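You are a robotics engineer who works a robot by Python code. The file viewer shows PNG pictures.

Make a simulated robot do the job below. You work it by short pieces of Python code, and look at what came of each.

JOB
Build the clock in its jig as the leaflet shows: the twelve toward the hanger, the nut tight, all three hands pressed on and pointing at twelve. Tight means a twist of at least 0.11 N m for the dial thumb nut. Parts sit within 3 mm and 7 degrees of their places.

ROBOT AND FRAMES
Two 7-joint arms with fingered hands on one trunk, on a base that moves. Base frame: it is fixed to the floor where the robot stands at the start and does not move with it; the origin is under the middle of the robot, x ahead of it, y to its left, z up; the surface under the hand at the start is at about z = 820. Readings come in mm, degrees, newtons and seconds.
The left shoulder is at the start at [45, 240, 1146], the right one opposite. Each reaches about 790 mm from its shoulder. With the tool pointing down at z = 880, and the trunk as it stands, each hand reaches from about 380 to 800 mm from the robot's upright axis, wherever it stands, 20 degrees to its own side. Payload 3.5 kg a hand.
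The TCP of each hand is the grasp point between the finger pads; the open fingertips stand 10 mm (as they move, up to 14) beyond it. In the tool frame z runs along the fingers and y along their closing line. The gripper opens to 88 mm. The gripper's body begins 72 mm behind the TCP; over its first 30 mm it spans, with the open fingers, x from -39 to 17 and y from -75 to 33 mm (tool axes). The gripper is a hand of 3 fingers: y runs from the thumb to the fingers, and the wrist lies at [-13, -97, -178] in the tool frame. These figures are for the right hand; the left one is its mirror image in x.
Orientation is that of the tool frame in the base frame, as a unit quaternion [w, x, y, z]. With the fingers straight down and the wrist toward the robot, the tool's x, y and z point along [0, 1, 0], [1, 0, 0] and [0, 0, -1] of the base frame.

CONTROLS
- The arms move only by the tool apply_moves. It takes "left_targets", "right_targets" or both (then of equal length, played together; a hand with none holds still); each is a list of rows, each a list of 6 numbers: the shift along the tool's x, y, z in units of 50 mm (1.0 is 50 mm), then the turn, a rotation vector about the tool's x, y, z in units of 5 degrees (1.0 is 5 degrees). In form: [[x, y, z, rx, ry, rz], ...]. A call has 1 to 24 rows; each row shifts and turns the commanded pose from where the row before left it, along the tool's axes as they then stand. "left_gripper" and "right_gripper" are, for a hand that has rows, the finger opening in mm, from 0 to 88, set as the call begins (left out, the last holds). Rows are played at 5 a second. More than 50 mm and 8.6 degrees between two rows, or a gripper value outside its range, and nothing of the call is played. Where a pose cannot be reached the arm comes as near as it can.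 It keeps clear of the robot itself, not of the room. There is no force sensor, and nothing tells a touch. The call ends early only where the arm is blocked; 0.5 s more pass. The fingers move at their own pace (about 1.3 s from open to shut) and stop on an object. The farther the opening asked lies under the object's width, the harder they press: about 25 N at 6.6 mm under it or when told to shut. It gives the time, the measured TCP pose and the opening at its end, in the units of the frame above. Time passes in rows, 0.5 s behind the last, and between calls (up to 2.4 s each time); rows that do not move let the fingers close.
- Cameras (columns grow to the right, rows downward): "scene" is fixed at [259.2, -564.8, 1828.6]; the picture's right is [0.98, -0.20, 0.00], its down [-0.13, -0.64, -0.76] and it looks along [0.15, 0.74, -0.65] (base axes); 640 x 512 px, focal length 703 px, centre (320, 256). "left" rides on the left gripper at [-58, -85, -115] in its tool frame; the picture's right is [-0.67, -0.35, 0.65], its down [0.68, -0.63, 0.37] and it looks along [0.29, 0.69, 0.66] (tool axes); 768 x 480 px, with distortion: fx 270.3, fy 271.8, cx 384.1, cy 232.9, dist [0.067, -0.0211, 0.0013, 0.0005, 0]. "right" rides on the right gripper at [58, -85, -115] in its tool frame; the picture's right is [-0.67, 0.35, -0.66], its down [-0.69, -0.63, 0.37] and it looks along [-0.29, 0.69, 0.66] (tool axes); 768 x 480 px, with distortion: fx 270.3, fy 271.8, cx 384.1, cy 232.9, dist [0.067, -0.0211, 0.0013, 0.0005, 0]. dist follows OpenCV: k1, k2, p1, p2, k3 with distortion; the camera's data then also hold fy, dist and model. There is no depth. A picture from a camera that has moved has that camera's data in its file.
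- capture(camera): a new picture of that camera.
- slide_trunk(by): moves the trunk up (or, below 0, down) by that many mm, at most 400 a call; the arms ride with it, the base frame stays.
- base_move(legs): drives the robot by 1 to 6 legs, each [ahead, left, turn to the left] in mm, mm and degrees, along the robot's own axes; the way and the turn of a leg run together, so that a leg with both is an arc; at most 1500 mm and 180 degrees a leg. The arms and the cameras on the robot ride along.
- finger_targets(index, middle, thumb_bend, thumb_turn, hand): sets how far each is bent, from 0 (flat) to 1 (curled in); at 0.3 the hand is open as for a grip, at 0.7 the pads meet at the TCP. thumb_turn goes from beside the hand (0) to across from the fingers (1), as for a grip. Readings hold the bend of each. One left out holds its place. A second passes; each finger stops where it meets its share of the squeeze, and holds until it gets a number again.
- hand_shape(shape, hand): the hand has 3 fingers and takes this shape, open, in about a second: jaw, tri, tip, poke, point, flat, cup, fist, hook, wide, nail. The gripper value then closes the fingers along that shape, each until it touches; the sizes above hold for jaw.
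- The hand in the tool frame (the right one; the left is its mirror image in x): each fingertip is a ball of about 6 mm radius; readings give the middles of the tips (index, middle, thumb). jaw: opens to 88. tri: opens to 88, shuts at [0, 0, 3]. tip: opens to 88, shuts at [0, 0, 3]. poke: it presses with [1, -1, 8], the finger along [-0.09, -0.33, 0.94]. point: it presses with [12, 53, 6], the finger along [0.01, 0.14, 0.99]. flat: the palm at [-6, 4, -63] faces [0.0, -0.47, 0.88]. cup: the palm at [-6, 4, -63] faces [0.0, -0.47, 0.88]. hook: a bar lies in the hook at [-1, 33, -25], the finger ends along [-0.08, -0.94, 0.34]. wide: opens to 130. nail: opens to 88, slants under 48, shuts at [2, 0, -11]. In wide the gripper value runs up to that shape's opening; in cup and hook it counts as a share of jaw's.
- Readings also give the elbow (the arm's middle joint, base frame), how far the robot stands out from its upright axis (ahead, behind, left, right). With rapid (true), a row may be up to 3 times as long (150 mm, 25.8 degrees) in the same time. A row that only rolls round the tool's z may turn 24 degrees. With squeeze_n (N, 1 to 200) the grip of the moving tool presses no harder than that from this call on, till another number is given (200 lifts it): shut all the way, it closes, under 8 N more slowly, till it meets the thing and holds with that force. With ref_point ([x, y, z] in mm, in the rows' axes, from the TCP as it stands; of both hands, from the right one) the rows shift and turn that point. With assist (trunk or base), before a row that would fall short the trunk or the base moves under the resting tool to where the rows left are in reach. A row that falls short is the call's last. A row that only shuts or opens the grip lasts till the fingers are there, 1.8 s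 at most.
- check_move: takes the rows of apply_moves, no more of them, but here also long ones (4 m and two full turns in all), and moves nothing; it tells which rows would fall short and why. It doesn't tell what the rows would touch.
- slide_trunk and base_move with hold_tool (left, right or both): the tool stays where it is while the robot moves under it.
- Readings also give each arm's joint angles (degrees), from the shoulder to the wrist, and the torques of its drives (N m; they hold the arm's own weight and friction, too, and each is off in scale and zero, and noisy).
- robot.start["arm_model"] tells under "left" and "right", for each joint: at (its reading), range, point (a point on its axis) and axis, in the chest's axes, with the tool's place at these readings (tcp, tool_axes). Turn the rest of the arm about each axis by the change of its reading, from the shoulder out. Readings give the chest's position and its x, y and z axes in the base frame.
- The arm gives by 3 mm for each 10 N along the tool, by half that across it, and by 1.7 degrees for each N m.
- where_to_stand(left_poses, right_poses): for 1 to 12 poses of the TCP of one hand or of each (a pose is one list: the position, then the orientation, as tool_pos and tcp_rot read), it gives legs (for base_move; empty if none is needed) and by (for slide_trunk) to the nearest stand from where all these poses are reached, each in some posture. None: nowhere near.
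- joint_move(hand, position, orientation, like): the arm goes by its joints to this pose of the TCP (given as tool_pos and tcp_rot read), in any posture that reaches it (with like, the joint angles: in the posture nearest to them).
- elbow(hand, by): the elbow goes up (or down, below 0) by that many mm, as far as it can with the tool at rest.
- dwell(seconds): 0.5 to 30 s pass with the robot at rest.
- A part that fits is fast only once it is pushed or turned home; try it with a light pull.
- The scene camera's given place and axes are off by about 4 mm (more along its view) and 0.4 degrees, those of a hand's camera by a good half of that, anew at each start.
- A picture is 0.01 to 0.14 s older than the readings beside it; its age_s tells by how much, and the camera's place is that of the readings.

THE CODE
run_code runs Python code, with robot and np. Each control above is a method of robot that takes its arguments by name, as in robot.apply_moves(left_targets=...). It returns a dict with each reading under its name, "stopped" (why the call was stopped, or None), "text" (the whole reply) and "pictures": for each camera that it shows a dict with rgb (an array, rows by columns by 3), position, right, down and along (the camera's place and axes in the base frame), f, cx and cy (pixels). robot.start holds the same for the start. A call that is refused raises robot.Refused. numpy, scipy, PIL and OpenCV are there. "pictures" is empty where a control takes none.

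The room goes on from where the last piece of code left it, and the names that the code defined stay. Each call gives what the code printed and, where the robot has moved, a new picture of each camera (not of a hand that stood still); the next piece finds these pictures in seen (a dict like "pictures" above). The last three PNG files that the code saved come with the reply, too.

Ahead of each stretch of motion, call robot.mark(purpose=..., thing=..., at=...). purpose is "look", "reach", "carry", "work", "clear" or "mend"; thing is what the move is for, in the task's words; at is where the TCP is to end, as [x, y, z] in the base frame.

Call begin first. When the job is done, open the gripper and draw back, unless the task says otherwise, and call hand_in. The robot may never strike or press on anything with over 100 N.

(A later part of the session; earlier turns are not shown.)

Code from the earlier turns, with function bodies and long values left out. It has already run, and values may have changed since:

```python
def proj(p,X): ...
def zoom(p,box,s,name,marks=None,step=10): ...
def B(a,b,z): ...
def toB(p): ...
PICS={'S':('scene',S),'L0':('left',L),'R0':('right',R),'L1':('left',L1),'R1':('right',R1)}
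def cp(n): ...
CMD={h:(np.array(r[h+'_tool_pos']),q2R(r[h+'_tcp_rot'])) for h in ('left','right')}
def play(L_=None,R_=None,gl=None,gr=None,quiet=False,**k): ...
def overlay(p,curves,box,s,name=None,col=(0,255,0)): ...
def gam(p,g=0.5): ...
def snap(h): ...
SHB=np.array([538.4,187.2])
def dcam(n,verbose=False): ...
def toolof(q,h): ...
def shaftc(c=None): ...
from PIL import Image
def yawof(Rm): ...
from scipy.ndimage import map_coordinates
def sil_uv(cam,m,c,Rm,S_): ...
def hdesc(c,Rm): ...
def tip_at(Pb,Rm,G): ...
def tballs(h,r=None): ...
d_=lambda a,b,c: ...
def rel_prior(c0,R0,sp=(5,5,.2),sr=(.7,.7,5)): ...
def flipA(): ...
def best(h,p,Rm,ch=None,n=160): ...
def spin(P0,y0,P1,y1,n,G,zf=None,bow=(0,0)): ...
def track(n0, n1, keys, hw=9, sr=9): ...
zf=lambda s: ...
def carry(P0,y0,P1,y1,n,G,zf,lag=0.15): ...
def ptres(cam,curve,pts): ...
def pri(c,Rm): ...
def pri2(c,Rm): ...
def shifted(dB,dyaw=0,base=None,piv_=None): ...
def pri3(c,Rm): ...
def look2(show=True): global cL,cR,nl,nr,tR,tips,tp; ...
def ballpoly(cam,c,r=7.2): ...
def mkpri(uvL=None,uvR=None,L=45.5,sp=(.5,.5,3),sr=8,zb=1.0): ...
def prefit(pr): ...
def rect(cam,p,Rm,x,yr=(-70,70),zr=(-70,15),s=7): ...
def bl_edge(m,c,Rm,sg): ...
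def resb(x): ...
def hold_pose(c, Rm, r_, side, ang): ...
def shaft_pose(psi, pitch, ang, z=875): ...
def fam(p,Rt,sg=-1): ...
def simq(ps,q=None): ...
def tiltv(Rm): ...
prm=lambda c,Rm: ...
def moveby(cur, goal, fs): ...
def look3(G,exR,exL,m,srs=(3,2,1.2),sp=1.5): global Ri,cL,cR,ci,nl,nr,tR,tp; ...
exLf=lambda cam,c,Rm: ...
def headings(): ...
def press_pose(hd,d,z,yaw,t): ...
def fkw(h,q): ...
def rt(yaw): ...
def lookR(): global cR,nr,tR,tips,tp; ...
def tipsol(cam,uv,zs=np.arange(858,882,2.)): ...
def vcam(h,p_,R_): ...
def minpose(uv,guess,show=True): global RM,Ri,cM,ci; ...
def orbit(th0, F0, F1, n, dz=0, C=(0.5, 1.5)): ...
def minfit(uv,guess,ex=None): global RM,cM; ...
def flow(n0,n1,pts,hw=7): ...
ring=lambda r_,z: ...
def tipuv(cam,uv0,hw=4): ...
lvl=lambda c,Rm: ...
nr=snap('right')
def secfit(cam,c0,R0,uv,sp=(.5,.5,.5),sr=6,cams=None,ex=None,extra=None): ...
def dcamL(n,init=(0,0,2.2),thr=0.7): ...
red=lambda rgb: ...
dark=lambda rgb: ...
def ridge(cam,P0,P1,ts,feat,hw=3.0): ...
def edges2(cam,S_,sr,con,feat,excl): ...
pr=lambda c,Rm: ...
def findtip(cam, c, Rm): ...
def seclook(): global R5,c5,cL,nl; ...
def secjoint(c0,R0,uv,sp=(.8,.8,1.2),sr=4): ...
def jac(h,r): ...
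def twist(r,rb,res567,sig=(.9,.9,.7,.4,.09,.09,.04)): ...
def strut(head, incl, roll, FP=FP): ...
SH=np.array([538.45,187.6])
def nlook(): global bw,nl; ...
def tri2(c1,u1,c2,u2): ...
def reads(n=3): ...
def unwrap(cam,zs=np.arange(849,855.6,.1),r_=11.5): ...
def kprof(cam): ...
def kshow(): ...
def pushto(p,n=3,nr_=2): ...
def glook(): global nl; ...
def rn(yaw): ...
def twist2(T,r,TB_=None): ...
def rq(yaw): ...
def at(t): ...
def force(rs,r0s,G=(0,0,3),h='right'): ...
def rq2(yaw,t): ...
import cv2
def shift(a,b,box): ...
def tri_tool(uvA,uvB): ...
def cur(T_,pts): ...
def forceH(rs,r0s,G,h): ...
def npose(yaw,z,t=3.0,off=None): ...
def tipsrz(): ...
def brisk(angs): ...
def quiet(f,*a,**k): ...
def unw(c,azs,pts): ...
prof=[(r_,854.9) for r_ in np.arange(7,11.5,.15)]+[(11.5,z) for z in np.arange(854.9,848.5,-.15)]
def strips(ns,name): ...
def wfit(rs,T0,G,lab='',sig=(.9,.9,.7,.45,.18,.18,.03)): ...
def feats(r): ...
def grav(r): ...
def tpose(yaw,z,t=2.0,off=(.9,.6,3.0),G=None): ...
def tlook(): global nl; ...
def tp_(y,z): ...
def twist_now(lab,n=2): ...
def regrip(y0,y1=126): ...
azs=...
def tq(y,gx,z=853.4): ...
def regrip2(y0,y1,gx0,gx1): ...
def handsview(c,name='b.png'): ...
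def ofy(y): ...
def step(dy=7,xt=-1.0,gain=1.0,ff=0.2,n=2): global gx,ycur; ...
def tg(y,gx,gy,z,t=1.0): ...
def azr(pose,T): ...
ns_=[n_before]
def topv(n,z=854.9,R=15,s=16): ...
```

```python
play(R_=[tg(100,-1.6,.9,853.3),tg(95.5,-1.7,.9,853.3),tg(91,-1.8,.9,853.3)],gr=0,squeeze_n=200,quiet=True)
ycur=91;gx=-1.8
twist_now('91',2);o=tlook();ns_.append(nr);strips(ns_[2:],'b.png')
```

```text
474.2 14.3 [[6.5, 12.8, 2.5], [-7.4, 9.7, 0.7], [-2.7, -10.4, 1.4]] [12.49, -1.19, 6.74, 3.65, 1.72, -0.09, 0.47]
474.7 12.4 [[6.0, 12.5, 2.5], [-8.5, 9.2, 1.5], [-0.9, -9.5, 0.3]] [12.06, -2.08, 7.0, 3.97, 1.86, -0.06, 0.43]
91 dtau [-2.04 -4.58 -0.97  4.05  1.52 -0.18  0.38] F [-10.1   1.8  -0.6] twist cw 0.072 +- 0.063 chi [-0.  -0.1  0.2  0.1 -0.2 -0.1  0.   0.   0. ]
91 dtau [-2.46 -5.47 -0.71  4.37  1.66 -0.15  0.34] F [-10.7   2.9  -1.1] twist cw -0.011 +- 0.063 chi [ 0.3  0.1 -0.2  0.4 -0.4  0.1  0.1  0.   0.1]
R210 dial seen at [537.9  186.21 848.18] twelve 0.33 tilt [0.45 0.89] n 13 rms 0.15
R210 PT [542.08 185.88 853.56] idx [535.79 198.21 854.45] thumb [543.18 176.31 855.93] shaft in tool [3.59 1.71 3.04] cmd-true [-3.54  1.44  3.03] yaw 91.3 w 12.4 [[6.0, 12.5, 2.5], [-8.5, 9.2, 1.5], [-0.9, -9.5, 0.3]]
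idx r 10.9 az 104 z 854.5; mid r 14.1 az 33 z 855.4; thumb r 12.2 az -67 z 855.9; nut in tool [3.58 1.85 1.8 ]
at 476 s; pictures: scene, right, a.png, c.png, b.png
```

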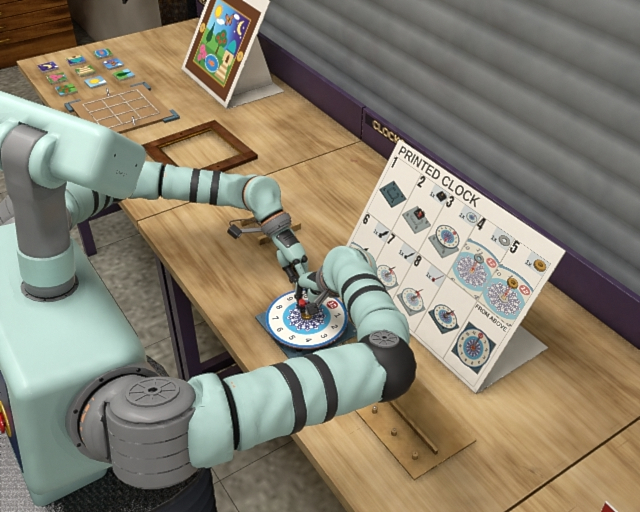

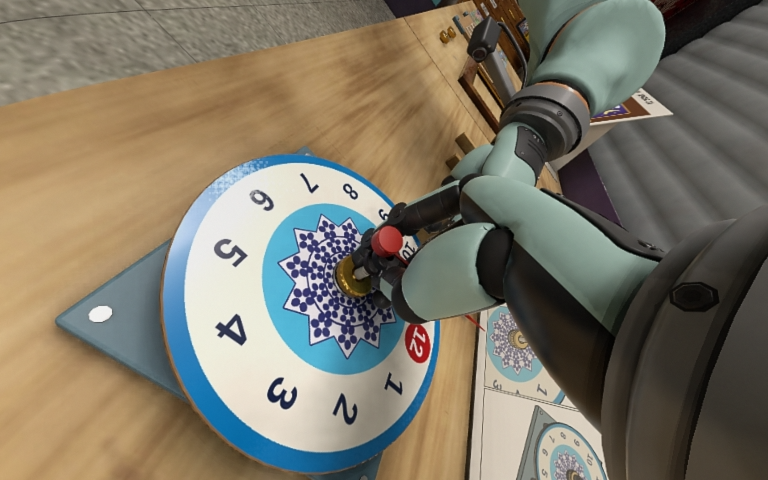

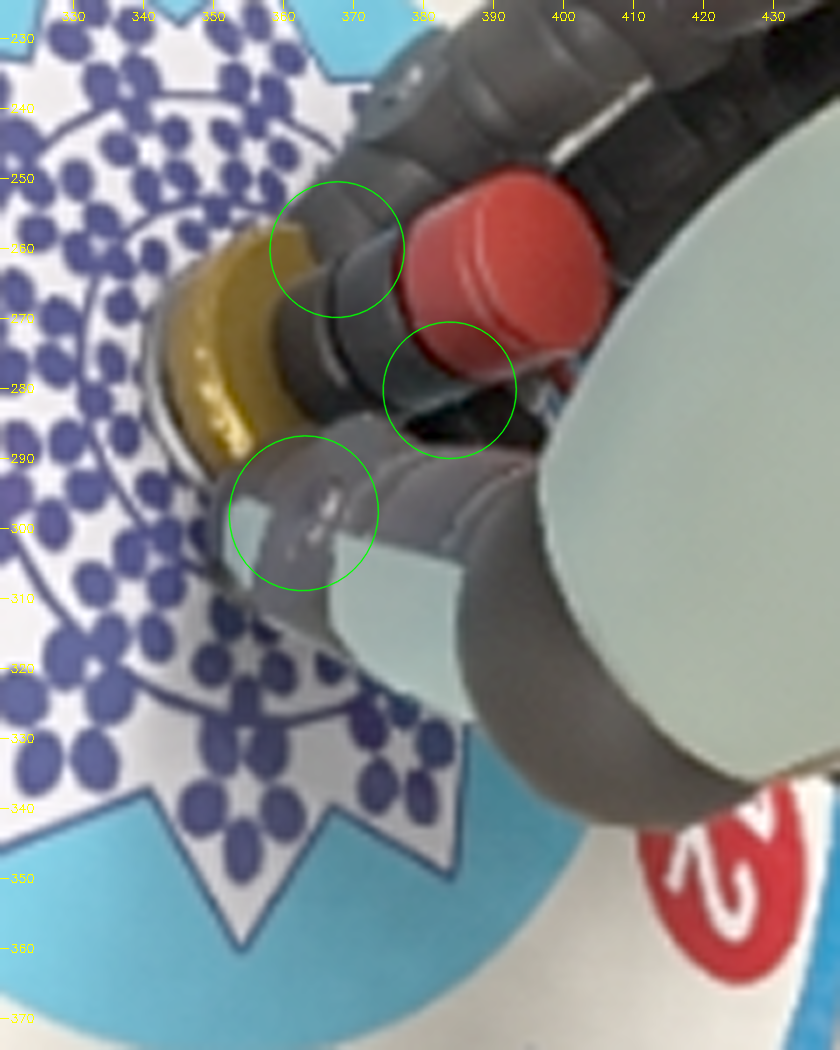

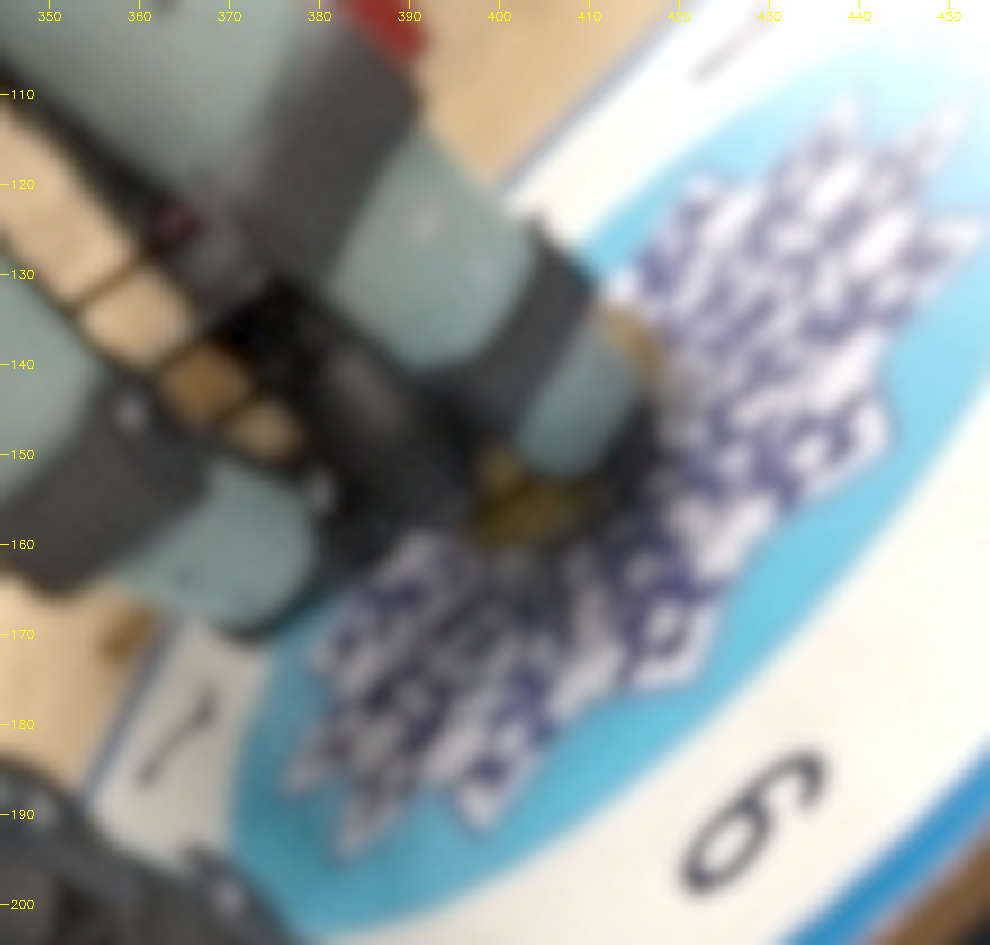

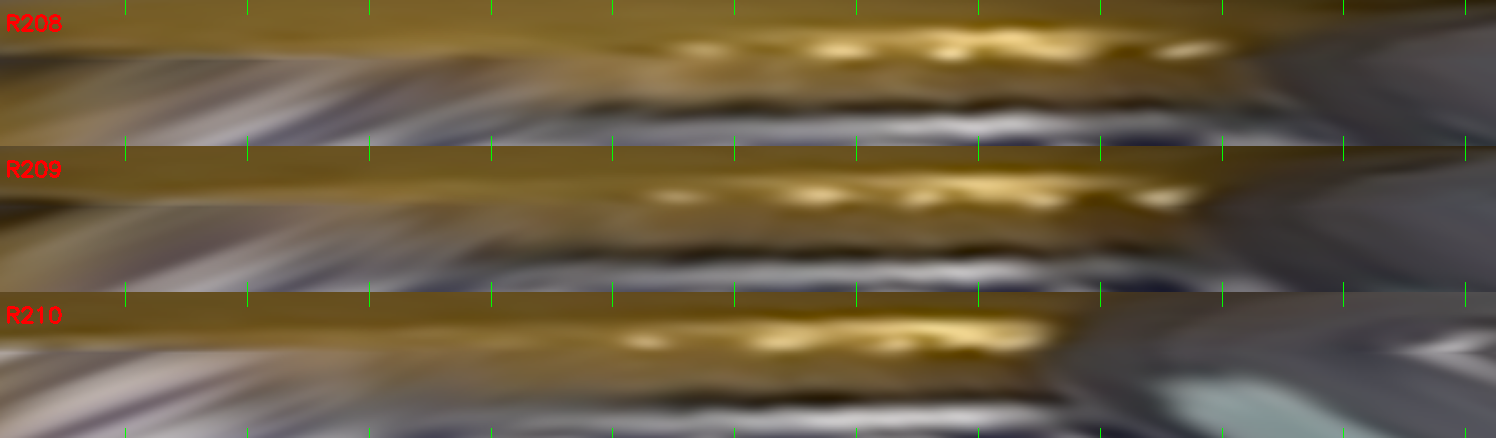

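```python
c1=robot.capture(camera='right');c2=robot.capture(camera='left');c3=robot.capture(camera='scene')
print(c1['text'][:1500])
Image.fromarray(zoom(gam(c1['pictures']['right'],0.6),(310,205,510,385),6,None)).save('a.png')
Image.fromarray(zoom(gam(c2['pictures']['left'],0.7),(320,85,460,215),8,None)).save('b.png')
Image.fromarray(zoom(gam(c3['pictures']['scene'],0.8),(260,255,360,355),9,None)).save('c.png')
```

```text
taken
at 476 s; pictures: a.png, b.png, c.png
```

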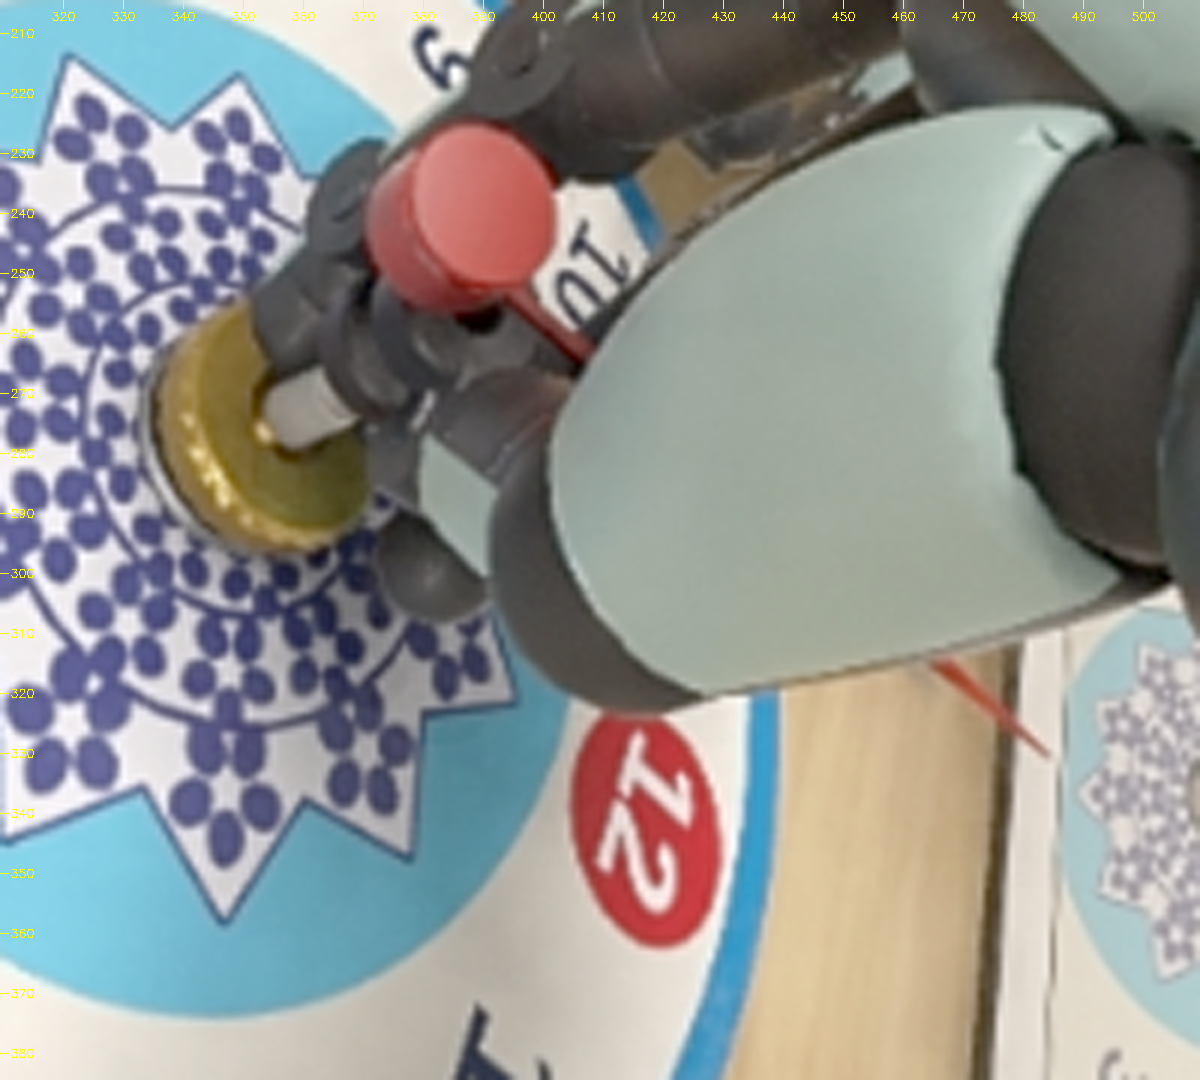

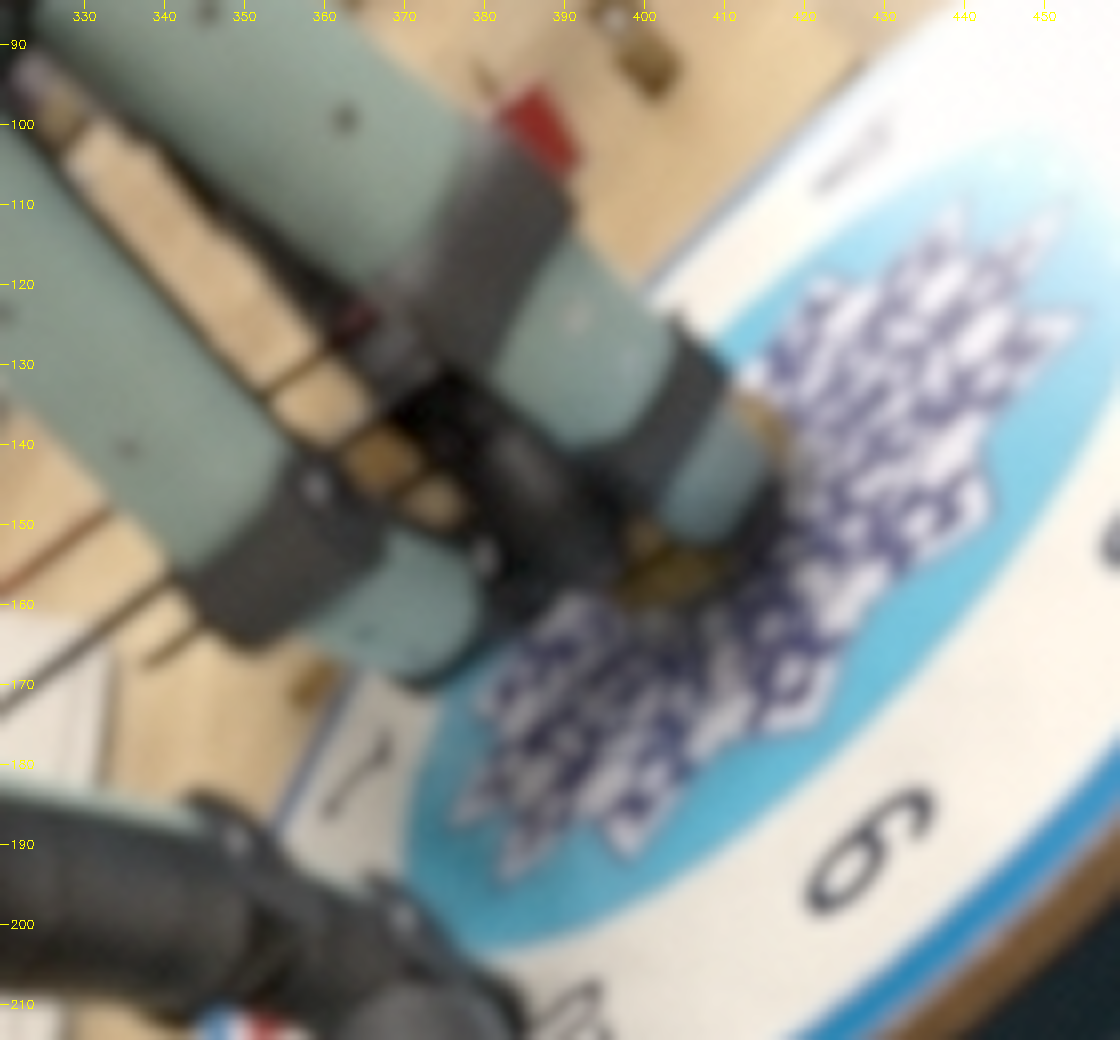

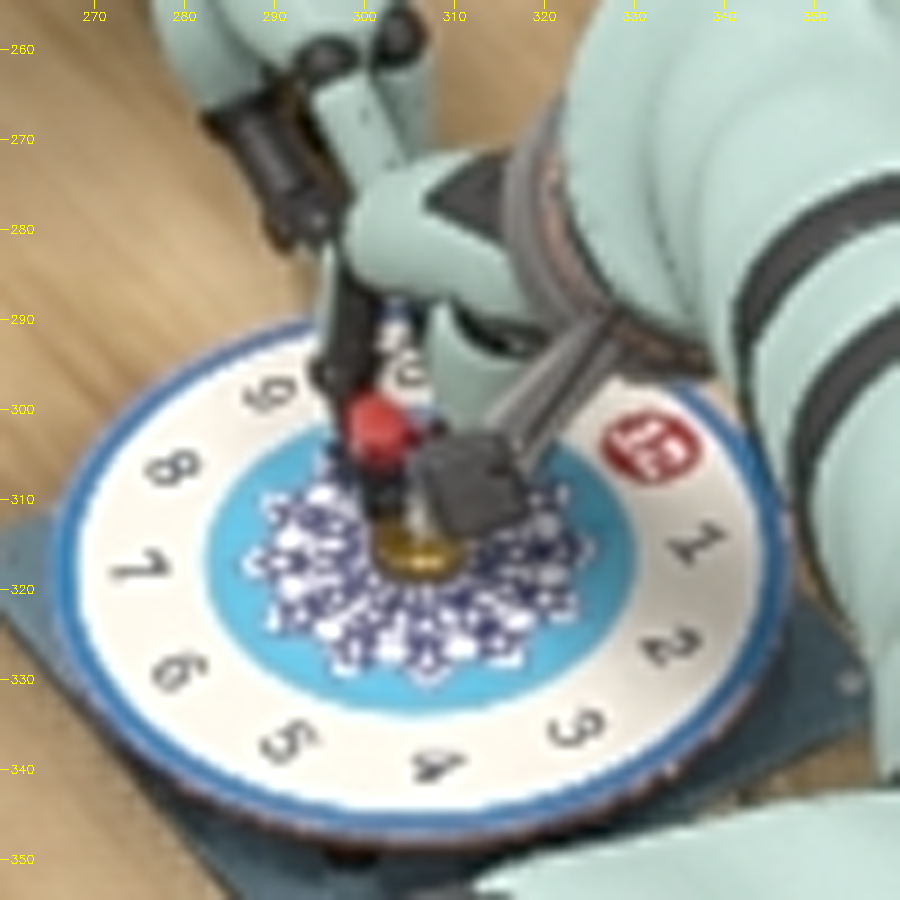

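```python
import linecache
ks=list(linecache.cache.keys());print(len(ks),[k for k in ks if 'py' not in k][:10],[k for k in ks if 'py' not in k][-5:])
print(list(PICS.keys())[-30:])
```

```text
404 ['code0', 'code1', 'code2', 'code3', 'code4', 'code5', 'code6', 'code7', 'code8', 'code9'] ['code394', 'code395', 'code396', 'code397', 'code398']
['R196', 'L151', 'R197', 'L152', 'R198', 'L153', 'R199', 'L154', 'R200', 'L155', 'R201', 'L156', 'R202', 'L157', 'R203', 'L158', 'R204', 'L159', 'R205', 'L160', 'R206', 'L161', 'R207', 'L162', 'R208', 'L163', 'R209', 'L164', 'R210', 'L165']
at 476 s; pictures: none, as the robot has not moved
```

```python
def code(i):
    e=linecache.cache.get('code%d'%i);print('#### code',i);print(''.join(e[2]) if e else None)
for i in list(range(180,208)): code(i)
```

```text
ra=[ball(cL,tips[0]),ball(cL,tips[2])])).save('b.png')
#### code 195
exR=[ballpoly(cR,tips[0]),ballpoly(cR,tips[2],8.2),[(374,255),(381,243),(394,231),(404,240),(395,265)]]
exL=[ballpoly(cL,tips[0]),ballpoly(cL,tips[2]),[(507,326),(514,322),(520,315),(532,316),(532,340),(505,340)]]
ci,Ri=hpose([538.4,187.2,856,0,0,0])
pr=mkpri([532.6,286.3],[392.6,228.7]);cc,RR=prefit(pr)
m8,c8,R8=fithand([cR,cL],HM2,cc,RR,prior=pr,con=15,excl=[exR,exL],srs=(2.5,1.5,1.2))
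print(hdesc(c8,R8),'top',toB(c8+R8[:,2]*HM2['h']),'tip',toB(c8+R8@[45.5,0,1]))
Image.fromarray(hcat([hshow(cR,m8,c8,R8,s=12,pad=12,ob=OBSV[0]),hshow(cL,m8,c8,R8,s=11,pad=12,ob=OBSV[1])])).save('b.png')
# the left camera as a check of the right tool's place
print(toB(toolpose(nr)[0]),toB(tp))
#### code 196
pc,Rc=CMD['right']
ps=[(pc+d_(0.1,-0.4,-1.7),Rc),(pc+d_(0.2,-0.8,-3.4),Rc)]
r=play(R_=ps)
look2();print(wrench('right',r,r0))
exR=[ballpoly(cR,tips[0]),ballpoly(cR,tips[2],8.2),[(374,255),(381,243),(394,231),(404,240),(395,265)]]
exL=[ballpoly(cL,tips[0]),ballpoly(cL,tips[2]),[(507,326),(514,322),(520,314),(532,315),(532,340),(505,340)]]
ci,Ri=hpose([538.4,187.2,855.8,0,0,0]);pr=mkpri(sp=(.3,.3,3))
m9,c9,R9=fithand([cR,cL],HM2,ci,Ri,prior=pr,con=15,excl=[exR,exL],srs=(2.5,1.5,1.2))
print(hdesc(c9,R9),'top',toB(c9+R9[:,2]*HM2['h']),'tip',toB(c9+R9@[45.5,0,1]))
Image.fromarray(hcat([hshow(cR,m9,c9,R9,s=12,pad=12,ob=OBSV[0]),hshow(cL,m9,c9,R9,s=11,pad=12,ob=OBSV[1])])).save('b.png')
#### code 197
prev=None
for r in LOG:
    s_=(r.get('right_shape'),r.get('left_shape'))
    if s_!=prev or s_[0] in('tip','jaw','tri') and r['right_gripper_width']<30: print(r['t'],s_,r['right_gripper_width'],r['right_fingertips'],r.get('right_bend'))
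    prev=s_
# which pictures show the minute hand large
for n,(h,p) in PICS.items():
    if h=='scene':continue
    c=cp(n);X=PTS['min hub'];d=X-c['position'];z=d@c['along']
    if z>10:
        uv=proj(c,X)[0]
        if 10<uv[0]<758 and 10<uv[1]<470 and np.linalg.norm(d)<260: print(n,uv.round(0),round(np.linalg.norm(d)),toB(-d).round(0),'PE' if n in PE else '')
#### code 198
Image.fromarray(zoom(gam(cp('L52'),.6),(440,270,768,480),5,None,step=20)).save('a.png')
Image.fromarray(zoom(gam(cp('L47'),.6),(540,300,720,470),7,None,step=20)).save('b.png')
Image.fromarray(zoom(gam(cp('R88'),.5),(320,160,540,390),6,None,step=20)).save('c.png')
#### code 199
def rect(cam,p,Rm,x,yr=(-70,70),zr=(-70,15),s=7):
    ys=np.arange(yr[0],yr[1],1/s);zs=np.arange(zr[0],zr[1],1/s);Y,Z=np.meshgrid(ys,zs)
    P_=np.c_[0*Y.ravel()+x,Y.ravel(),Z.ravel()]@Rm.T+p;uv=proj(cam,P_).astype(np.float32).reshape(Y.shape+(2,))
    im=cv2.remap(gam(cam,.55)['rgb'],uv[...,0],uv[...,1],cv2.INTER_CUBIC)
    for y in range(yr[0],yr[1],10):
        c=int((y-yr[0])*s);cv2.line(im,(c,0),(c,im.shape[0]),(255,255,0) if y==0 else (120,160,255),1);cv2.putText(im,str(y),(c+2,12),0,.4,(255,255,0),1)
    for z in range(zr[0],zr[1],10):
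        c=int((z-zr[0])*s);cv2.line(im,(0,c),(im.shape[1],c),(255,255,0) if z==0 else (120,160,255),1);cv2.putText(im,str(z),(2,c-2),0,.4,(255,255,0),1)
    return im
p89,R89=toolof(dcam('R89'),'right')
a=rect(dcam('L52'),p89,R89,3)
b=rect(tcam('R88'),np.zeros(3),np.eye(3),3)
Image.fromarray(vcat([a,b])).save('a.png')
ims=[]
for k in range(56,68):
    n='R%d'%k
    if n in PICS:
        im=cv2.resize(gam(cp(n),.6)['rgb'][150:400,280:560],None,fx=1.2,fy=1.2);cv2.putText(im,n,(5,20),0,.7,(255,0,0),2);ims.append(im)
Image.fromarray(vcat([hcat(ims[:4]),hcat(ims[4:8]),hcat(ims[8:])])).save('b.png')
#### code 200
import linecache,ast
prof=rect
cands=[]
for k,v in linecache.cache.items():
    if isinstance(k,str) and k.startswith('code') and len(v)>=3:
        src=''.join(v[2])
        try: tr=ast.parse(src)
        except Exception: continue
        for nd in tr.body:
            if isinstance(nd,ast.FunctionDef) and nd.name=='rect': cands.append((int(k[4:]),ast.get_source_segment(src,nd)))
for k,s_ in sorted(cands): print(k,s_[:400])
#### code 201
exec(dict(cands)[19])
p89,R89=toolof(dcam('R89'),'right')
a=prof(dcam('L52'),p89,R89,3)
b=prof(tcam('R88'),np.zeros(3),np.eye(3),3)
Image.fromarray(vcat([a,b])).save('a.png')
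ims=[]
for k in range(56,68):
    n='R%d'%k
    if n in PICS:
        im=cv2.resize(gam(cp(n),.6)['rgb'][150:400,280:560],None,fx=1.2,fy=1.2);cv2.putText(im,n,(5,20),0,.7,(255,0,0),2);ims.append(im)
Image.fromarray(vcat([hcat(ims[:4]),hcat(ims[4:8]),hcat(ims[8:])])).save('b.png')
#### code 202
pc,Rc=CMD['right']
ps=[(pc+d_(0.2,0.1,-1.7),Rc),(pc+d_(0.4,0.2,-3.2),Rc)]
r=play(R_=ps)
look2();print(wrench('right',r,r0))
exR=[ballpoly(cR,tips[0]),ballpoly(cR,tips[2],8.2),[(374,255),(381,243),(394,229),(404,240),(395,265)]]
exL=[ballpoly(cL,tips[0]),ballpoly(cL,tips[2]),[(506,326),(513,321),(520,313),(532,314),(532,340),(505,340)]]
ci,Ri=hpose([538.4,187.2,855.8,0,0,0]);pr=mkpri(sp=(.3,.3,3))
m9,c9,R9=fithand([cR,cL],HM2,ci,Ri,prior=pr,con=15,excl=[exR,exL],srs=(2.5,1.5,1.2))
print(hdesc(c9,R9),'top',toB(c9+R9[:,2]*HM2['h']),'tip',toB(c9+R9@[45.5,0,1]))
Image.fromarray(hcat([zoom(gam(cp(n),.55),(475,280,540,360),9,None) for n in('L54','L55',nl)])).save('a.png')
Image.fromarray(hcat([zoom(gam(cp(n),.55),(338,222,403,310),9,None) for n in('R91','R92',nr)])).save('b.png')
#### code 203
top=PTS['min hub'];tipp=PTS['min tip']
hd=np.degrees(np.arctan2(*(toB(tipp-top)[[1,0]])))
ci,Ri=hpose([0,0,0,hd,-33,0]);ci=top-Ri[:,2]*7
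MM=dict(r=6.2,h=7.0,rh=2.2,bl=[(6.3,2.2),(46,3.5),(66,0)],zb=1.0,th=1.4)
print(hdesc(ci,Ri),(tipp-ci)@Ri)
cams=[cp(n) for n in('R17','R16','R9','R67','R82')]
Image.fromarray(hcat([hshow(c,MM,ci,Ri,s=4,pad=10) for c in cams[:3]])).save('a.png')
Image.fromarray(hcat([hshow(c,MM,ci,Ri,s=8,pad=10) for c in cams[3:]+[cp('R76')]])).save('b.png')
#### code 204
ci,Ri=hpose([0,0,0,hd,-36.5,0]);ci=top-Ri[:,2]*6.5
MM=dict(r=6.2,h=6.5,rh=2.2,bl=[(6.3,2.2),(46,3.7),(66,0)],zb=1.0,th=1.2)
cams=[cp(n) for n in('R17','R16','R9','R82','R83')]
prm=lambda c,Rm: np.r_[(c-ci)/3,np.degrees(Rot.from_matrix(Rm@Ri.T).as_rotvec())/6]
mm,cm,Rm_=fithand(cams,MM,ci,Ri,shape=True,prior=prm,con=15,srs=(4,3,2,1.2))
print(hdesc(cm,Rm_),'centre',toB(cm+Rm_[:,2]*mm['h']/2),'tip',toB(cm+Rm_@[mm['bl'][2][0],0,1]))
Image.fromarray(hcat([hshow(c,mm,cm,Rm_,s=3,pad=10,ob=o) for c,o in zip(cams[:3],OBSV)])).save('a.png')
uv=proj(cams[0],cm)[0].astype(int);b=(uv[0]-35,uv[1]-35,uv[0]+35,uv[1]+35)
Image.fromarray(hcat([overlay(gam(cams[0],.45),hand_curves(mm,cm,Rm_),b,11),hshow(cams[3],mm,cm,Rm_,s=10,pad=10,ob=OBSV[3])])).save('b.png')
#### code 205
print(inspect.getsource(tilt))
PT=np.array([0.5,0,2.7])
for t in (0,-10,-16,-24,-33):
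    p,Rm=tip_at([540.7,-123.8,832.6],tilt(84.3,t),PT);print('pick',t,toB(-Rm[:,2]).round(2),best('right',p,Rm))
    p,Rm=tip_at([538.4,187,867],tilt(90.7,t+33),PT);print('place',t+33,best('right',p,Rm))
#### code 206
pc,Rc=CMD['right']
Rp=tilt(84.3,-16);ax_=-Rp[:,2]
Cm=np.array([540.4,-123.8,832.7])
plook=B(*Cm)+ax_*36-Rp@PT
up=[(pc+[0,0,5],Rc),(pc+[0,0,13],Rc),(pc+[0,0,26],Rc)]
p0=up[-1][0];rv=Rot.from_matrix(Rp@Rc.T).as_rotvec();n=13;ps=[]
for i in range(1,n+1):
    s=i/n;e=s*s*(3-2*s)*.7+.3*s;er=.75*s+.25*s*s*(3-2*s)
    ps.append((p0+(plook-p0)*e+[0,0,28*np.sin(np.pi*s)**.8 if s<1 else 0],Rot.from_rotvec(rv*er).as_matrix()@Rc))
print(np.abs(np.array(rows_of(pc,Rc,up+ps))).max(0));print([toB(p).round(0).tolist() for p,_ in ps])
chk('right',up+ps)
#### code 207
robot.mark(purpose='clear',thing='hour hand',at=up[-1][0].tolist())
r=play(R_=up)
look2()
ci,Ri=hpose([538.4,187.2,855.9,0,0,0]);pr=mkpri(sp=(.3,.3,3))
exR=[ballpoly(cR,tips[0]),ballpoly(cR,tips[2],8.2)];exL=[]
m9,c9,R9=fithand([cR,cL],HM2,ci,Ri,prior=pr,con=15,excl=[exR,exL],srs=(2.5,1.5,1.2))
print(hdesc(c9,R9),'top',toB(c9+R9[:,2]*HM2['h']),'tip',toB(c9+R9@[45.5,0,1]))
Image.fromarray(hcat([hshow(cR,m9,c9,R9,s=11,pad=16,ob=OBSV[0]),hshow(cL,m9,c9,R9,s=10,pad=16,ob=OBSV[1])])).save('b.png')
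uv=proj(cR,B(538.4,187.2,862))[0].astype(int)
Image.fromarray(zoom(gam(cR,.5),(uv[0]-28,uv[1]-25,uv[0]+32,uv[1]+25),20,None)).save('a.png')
at 476 s; pictures: none, as the robot has not moved
```

```python
print(SHB)
nr=snap('right');nl=snap('left');print(nr,nl);cR=dcam(nr);cL=dcamL(nl);tp,tR=toolof(cR,'right')
print('tool',toB(tp),'yaw',yawof(tR),'z axis',toB(tR[:,2]),'cmd',toB(CMD['right'][0]),'shaft in tool',tR.T@(B(*SH,854.8)-tp))
print(robot.check_move(right_targets=[[0,0,0,0,0,0]])['text'])
print(robot.check_move(left_targets=[[0,0,0,0,0,0]])['text'])
Image.fromarray(overlay(gam(cR,.5),shaftc(),(325,210,425,315),11)).save('a.png')
Image.fromarray(overlay(gam(cL,.5),shaftc(),(335,85,435,185),11)).save('b.png')
Image.fromarray(zoom(gam(cR,.45),(325,210,425,315),11,None)).save('c.png')
```

```text
[538.4 187.2]
R211 L166
R211 dial seen at [539.3  186.07 849.93] twelve 0.15 tilt [0.02 0.6 ] n 17 rms 0.21
L166 dial at [537.62 187.25 850.17] [ 0.07 -0.17  0.69] n 5 rms 0.29
tool [545.61 186.8  858.1 ] yaw 90.84072819443628 z axis [-0.    0.03 -1.  ] cmd [538.52 187.22 859.58] shaft in tool [7.14 0.78 3.36]
every row is in reach
right fingertips at the last pose, as now bent (base frame): [[414.0, 380.0, 855.0], [438.0, 377.0, 859.0], [424.0, 383.0, 863.0]]
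every row is in reach
left fingertips at the last pose, as now bent (base frame): [[445.0, 429.0, 848.0], [427.0, 499.0, 880.0], [425.0, 455.0, 863.0]]
at 476 s; pictures: scene, a.png, b.png, c.png
```

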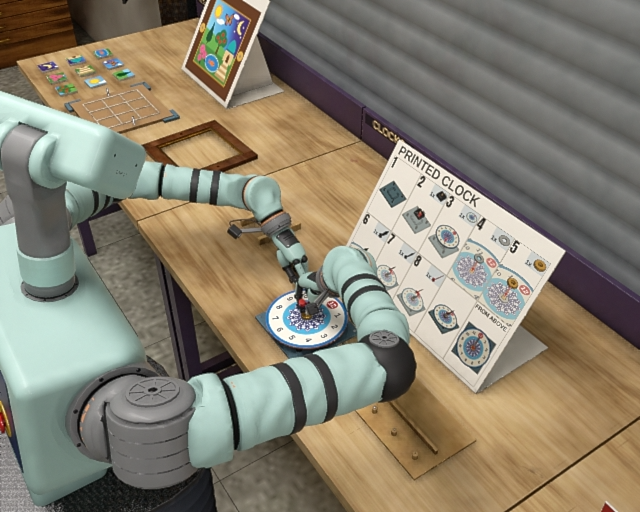

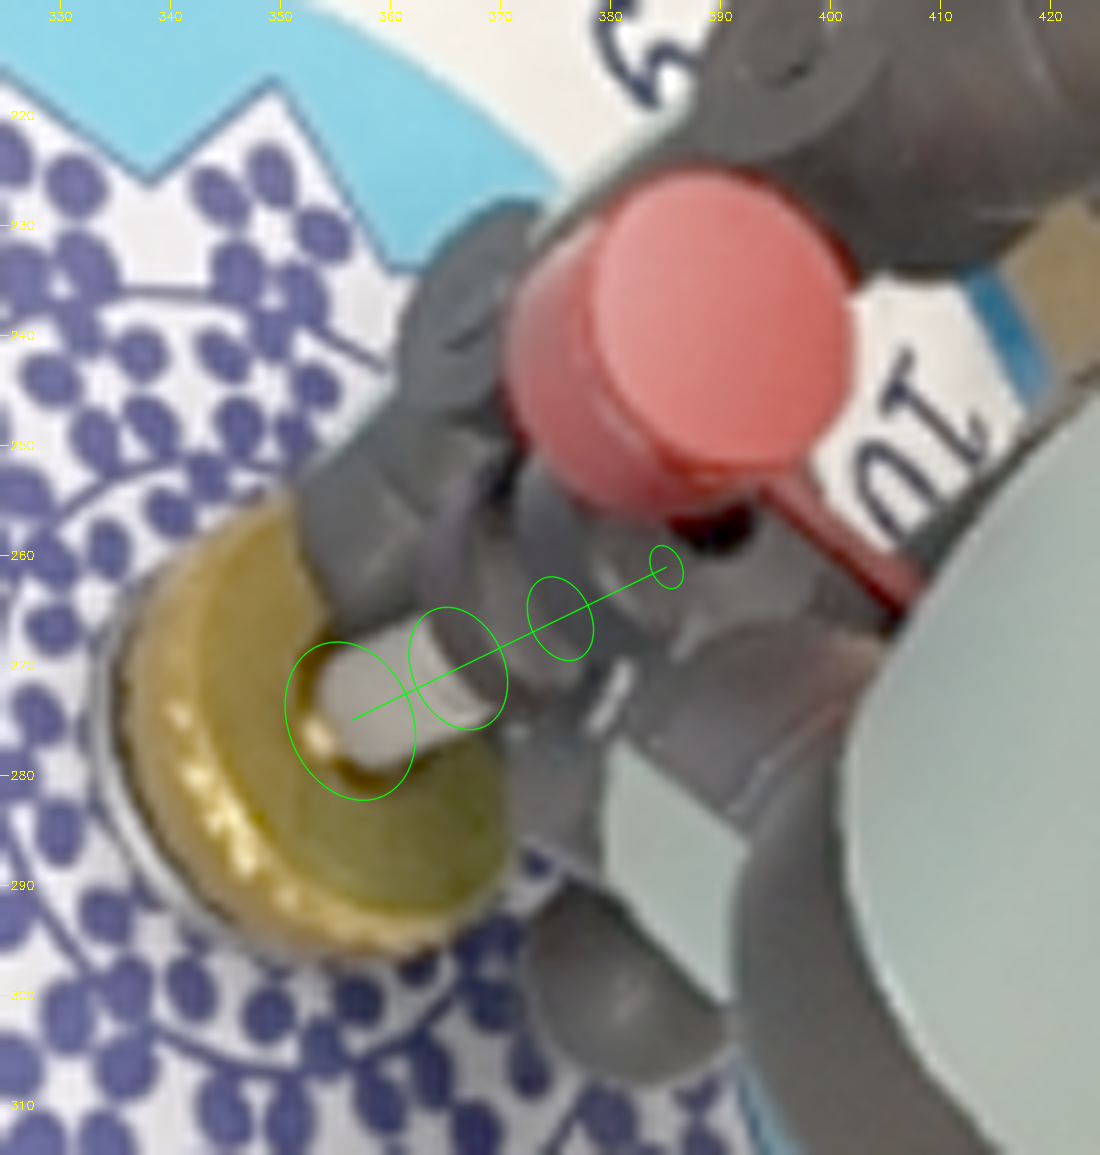

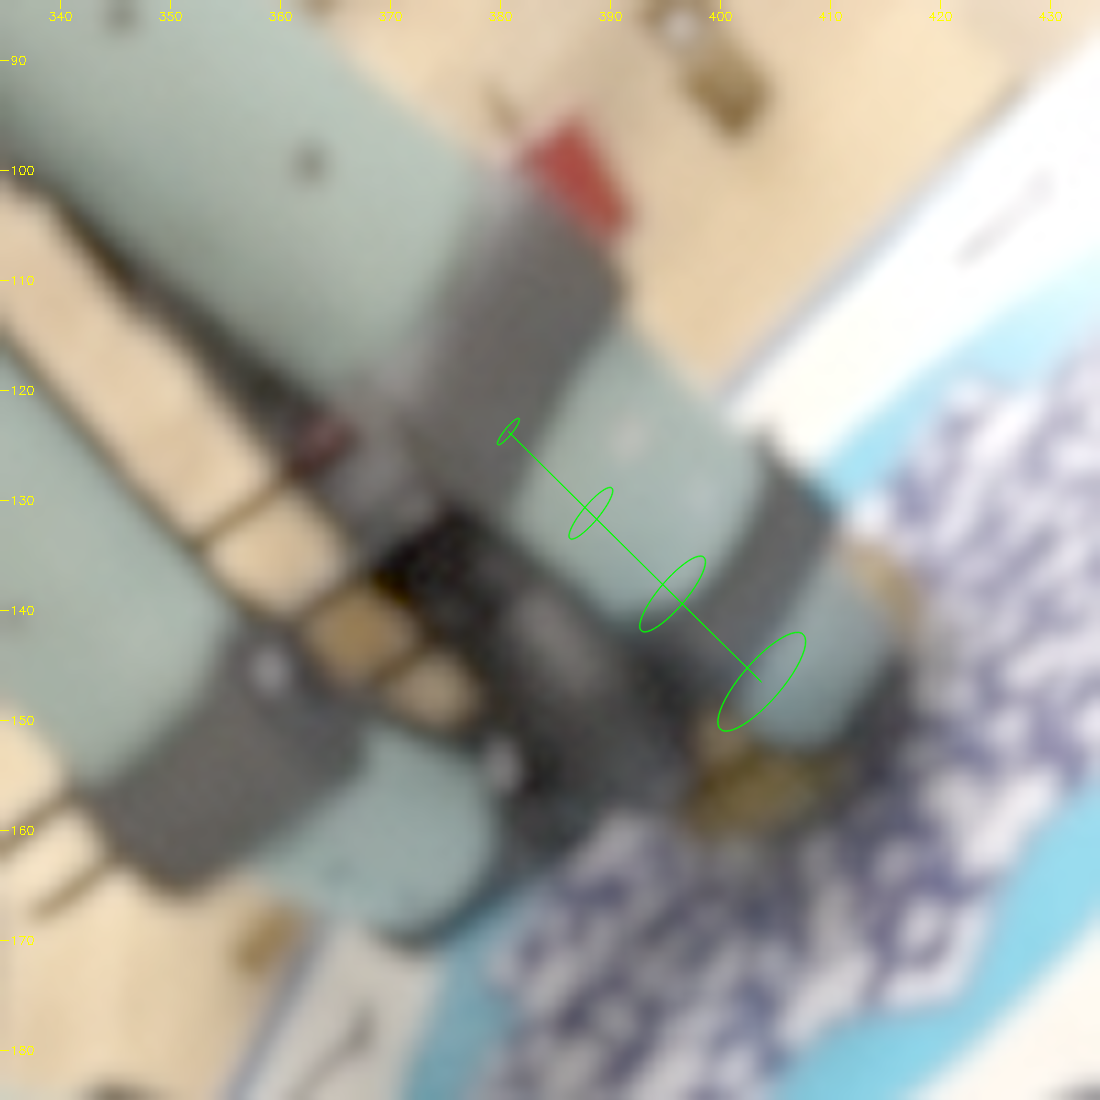

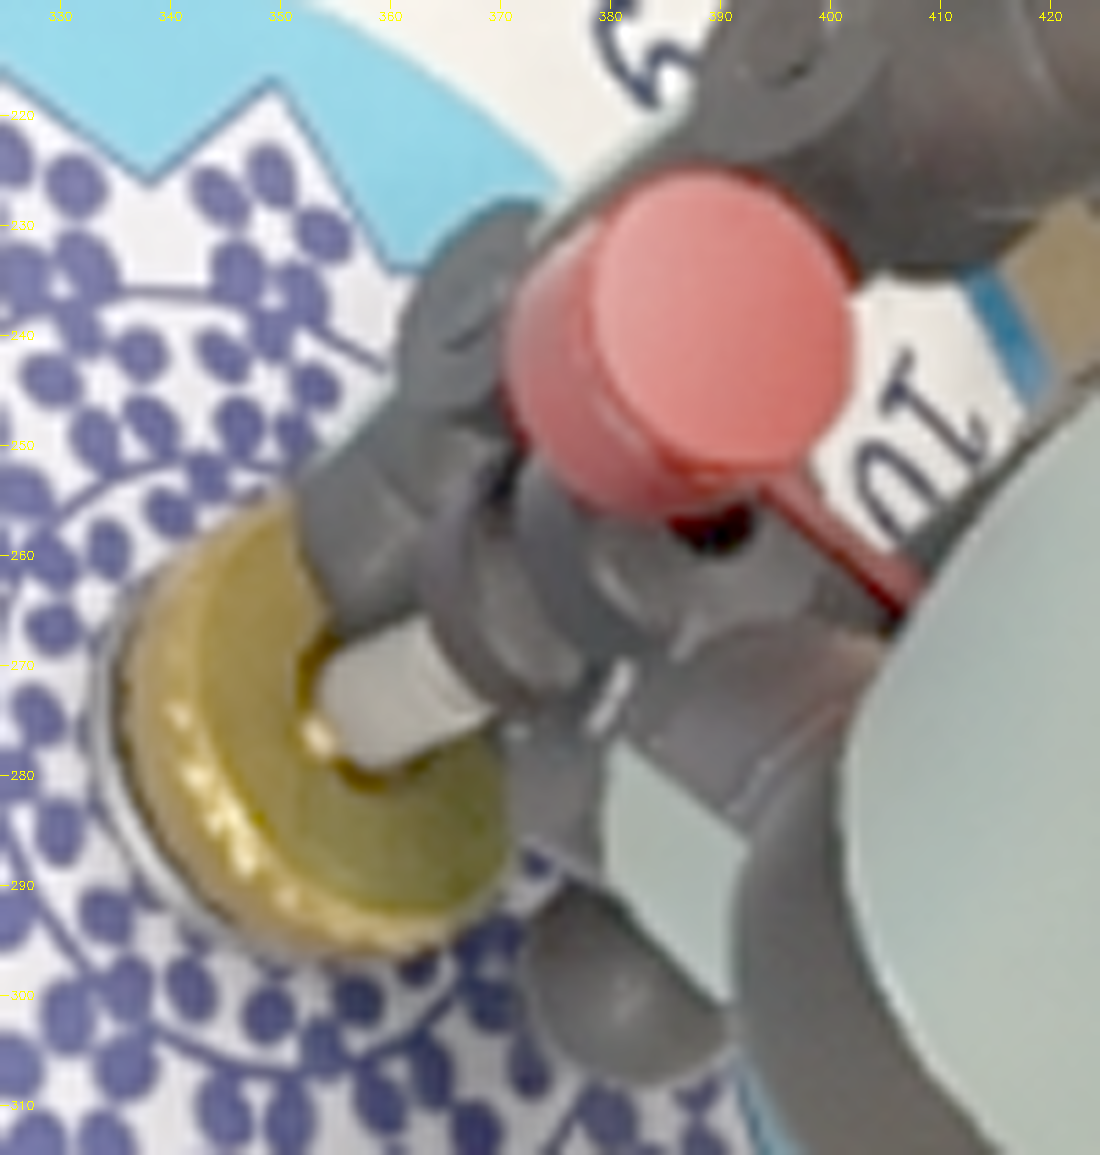

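```python
Image.fromarray(zoom(gam(cL,.7),(285,85,425,215),8,None)).save('a.png')
Image.fromarray(zoom(gam(cR,.6),(430,280,520,360),11,None)).save('b.png')
Image.fromarray(cp(nl)['rgb']).save('c.png')
print('left cam',toB(cL['position']),'right cam',toB(cR['position']))
```

```text
left cam [511.77 383.89 923.77] right cam [491.86 100.08 967.35]
at 476 s; pictures: a.png, b.png, c.png
```

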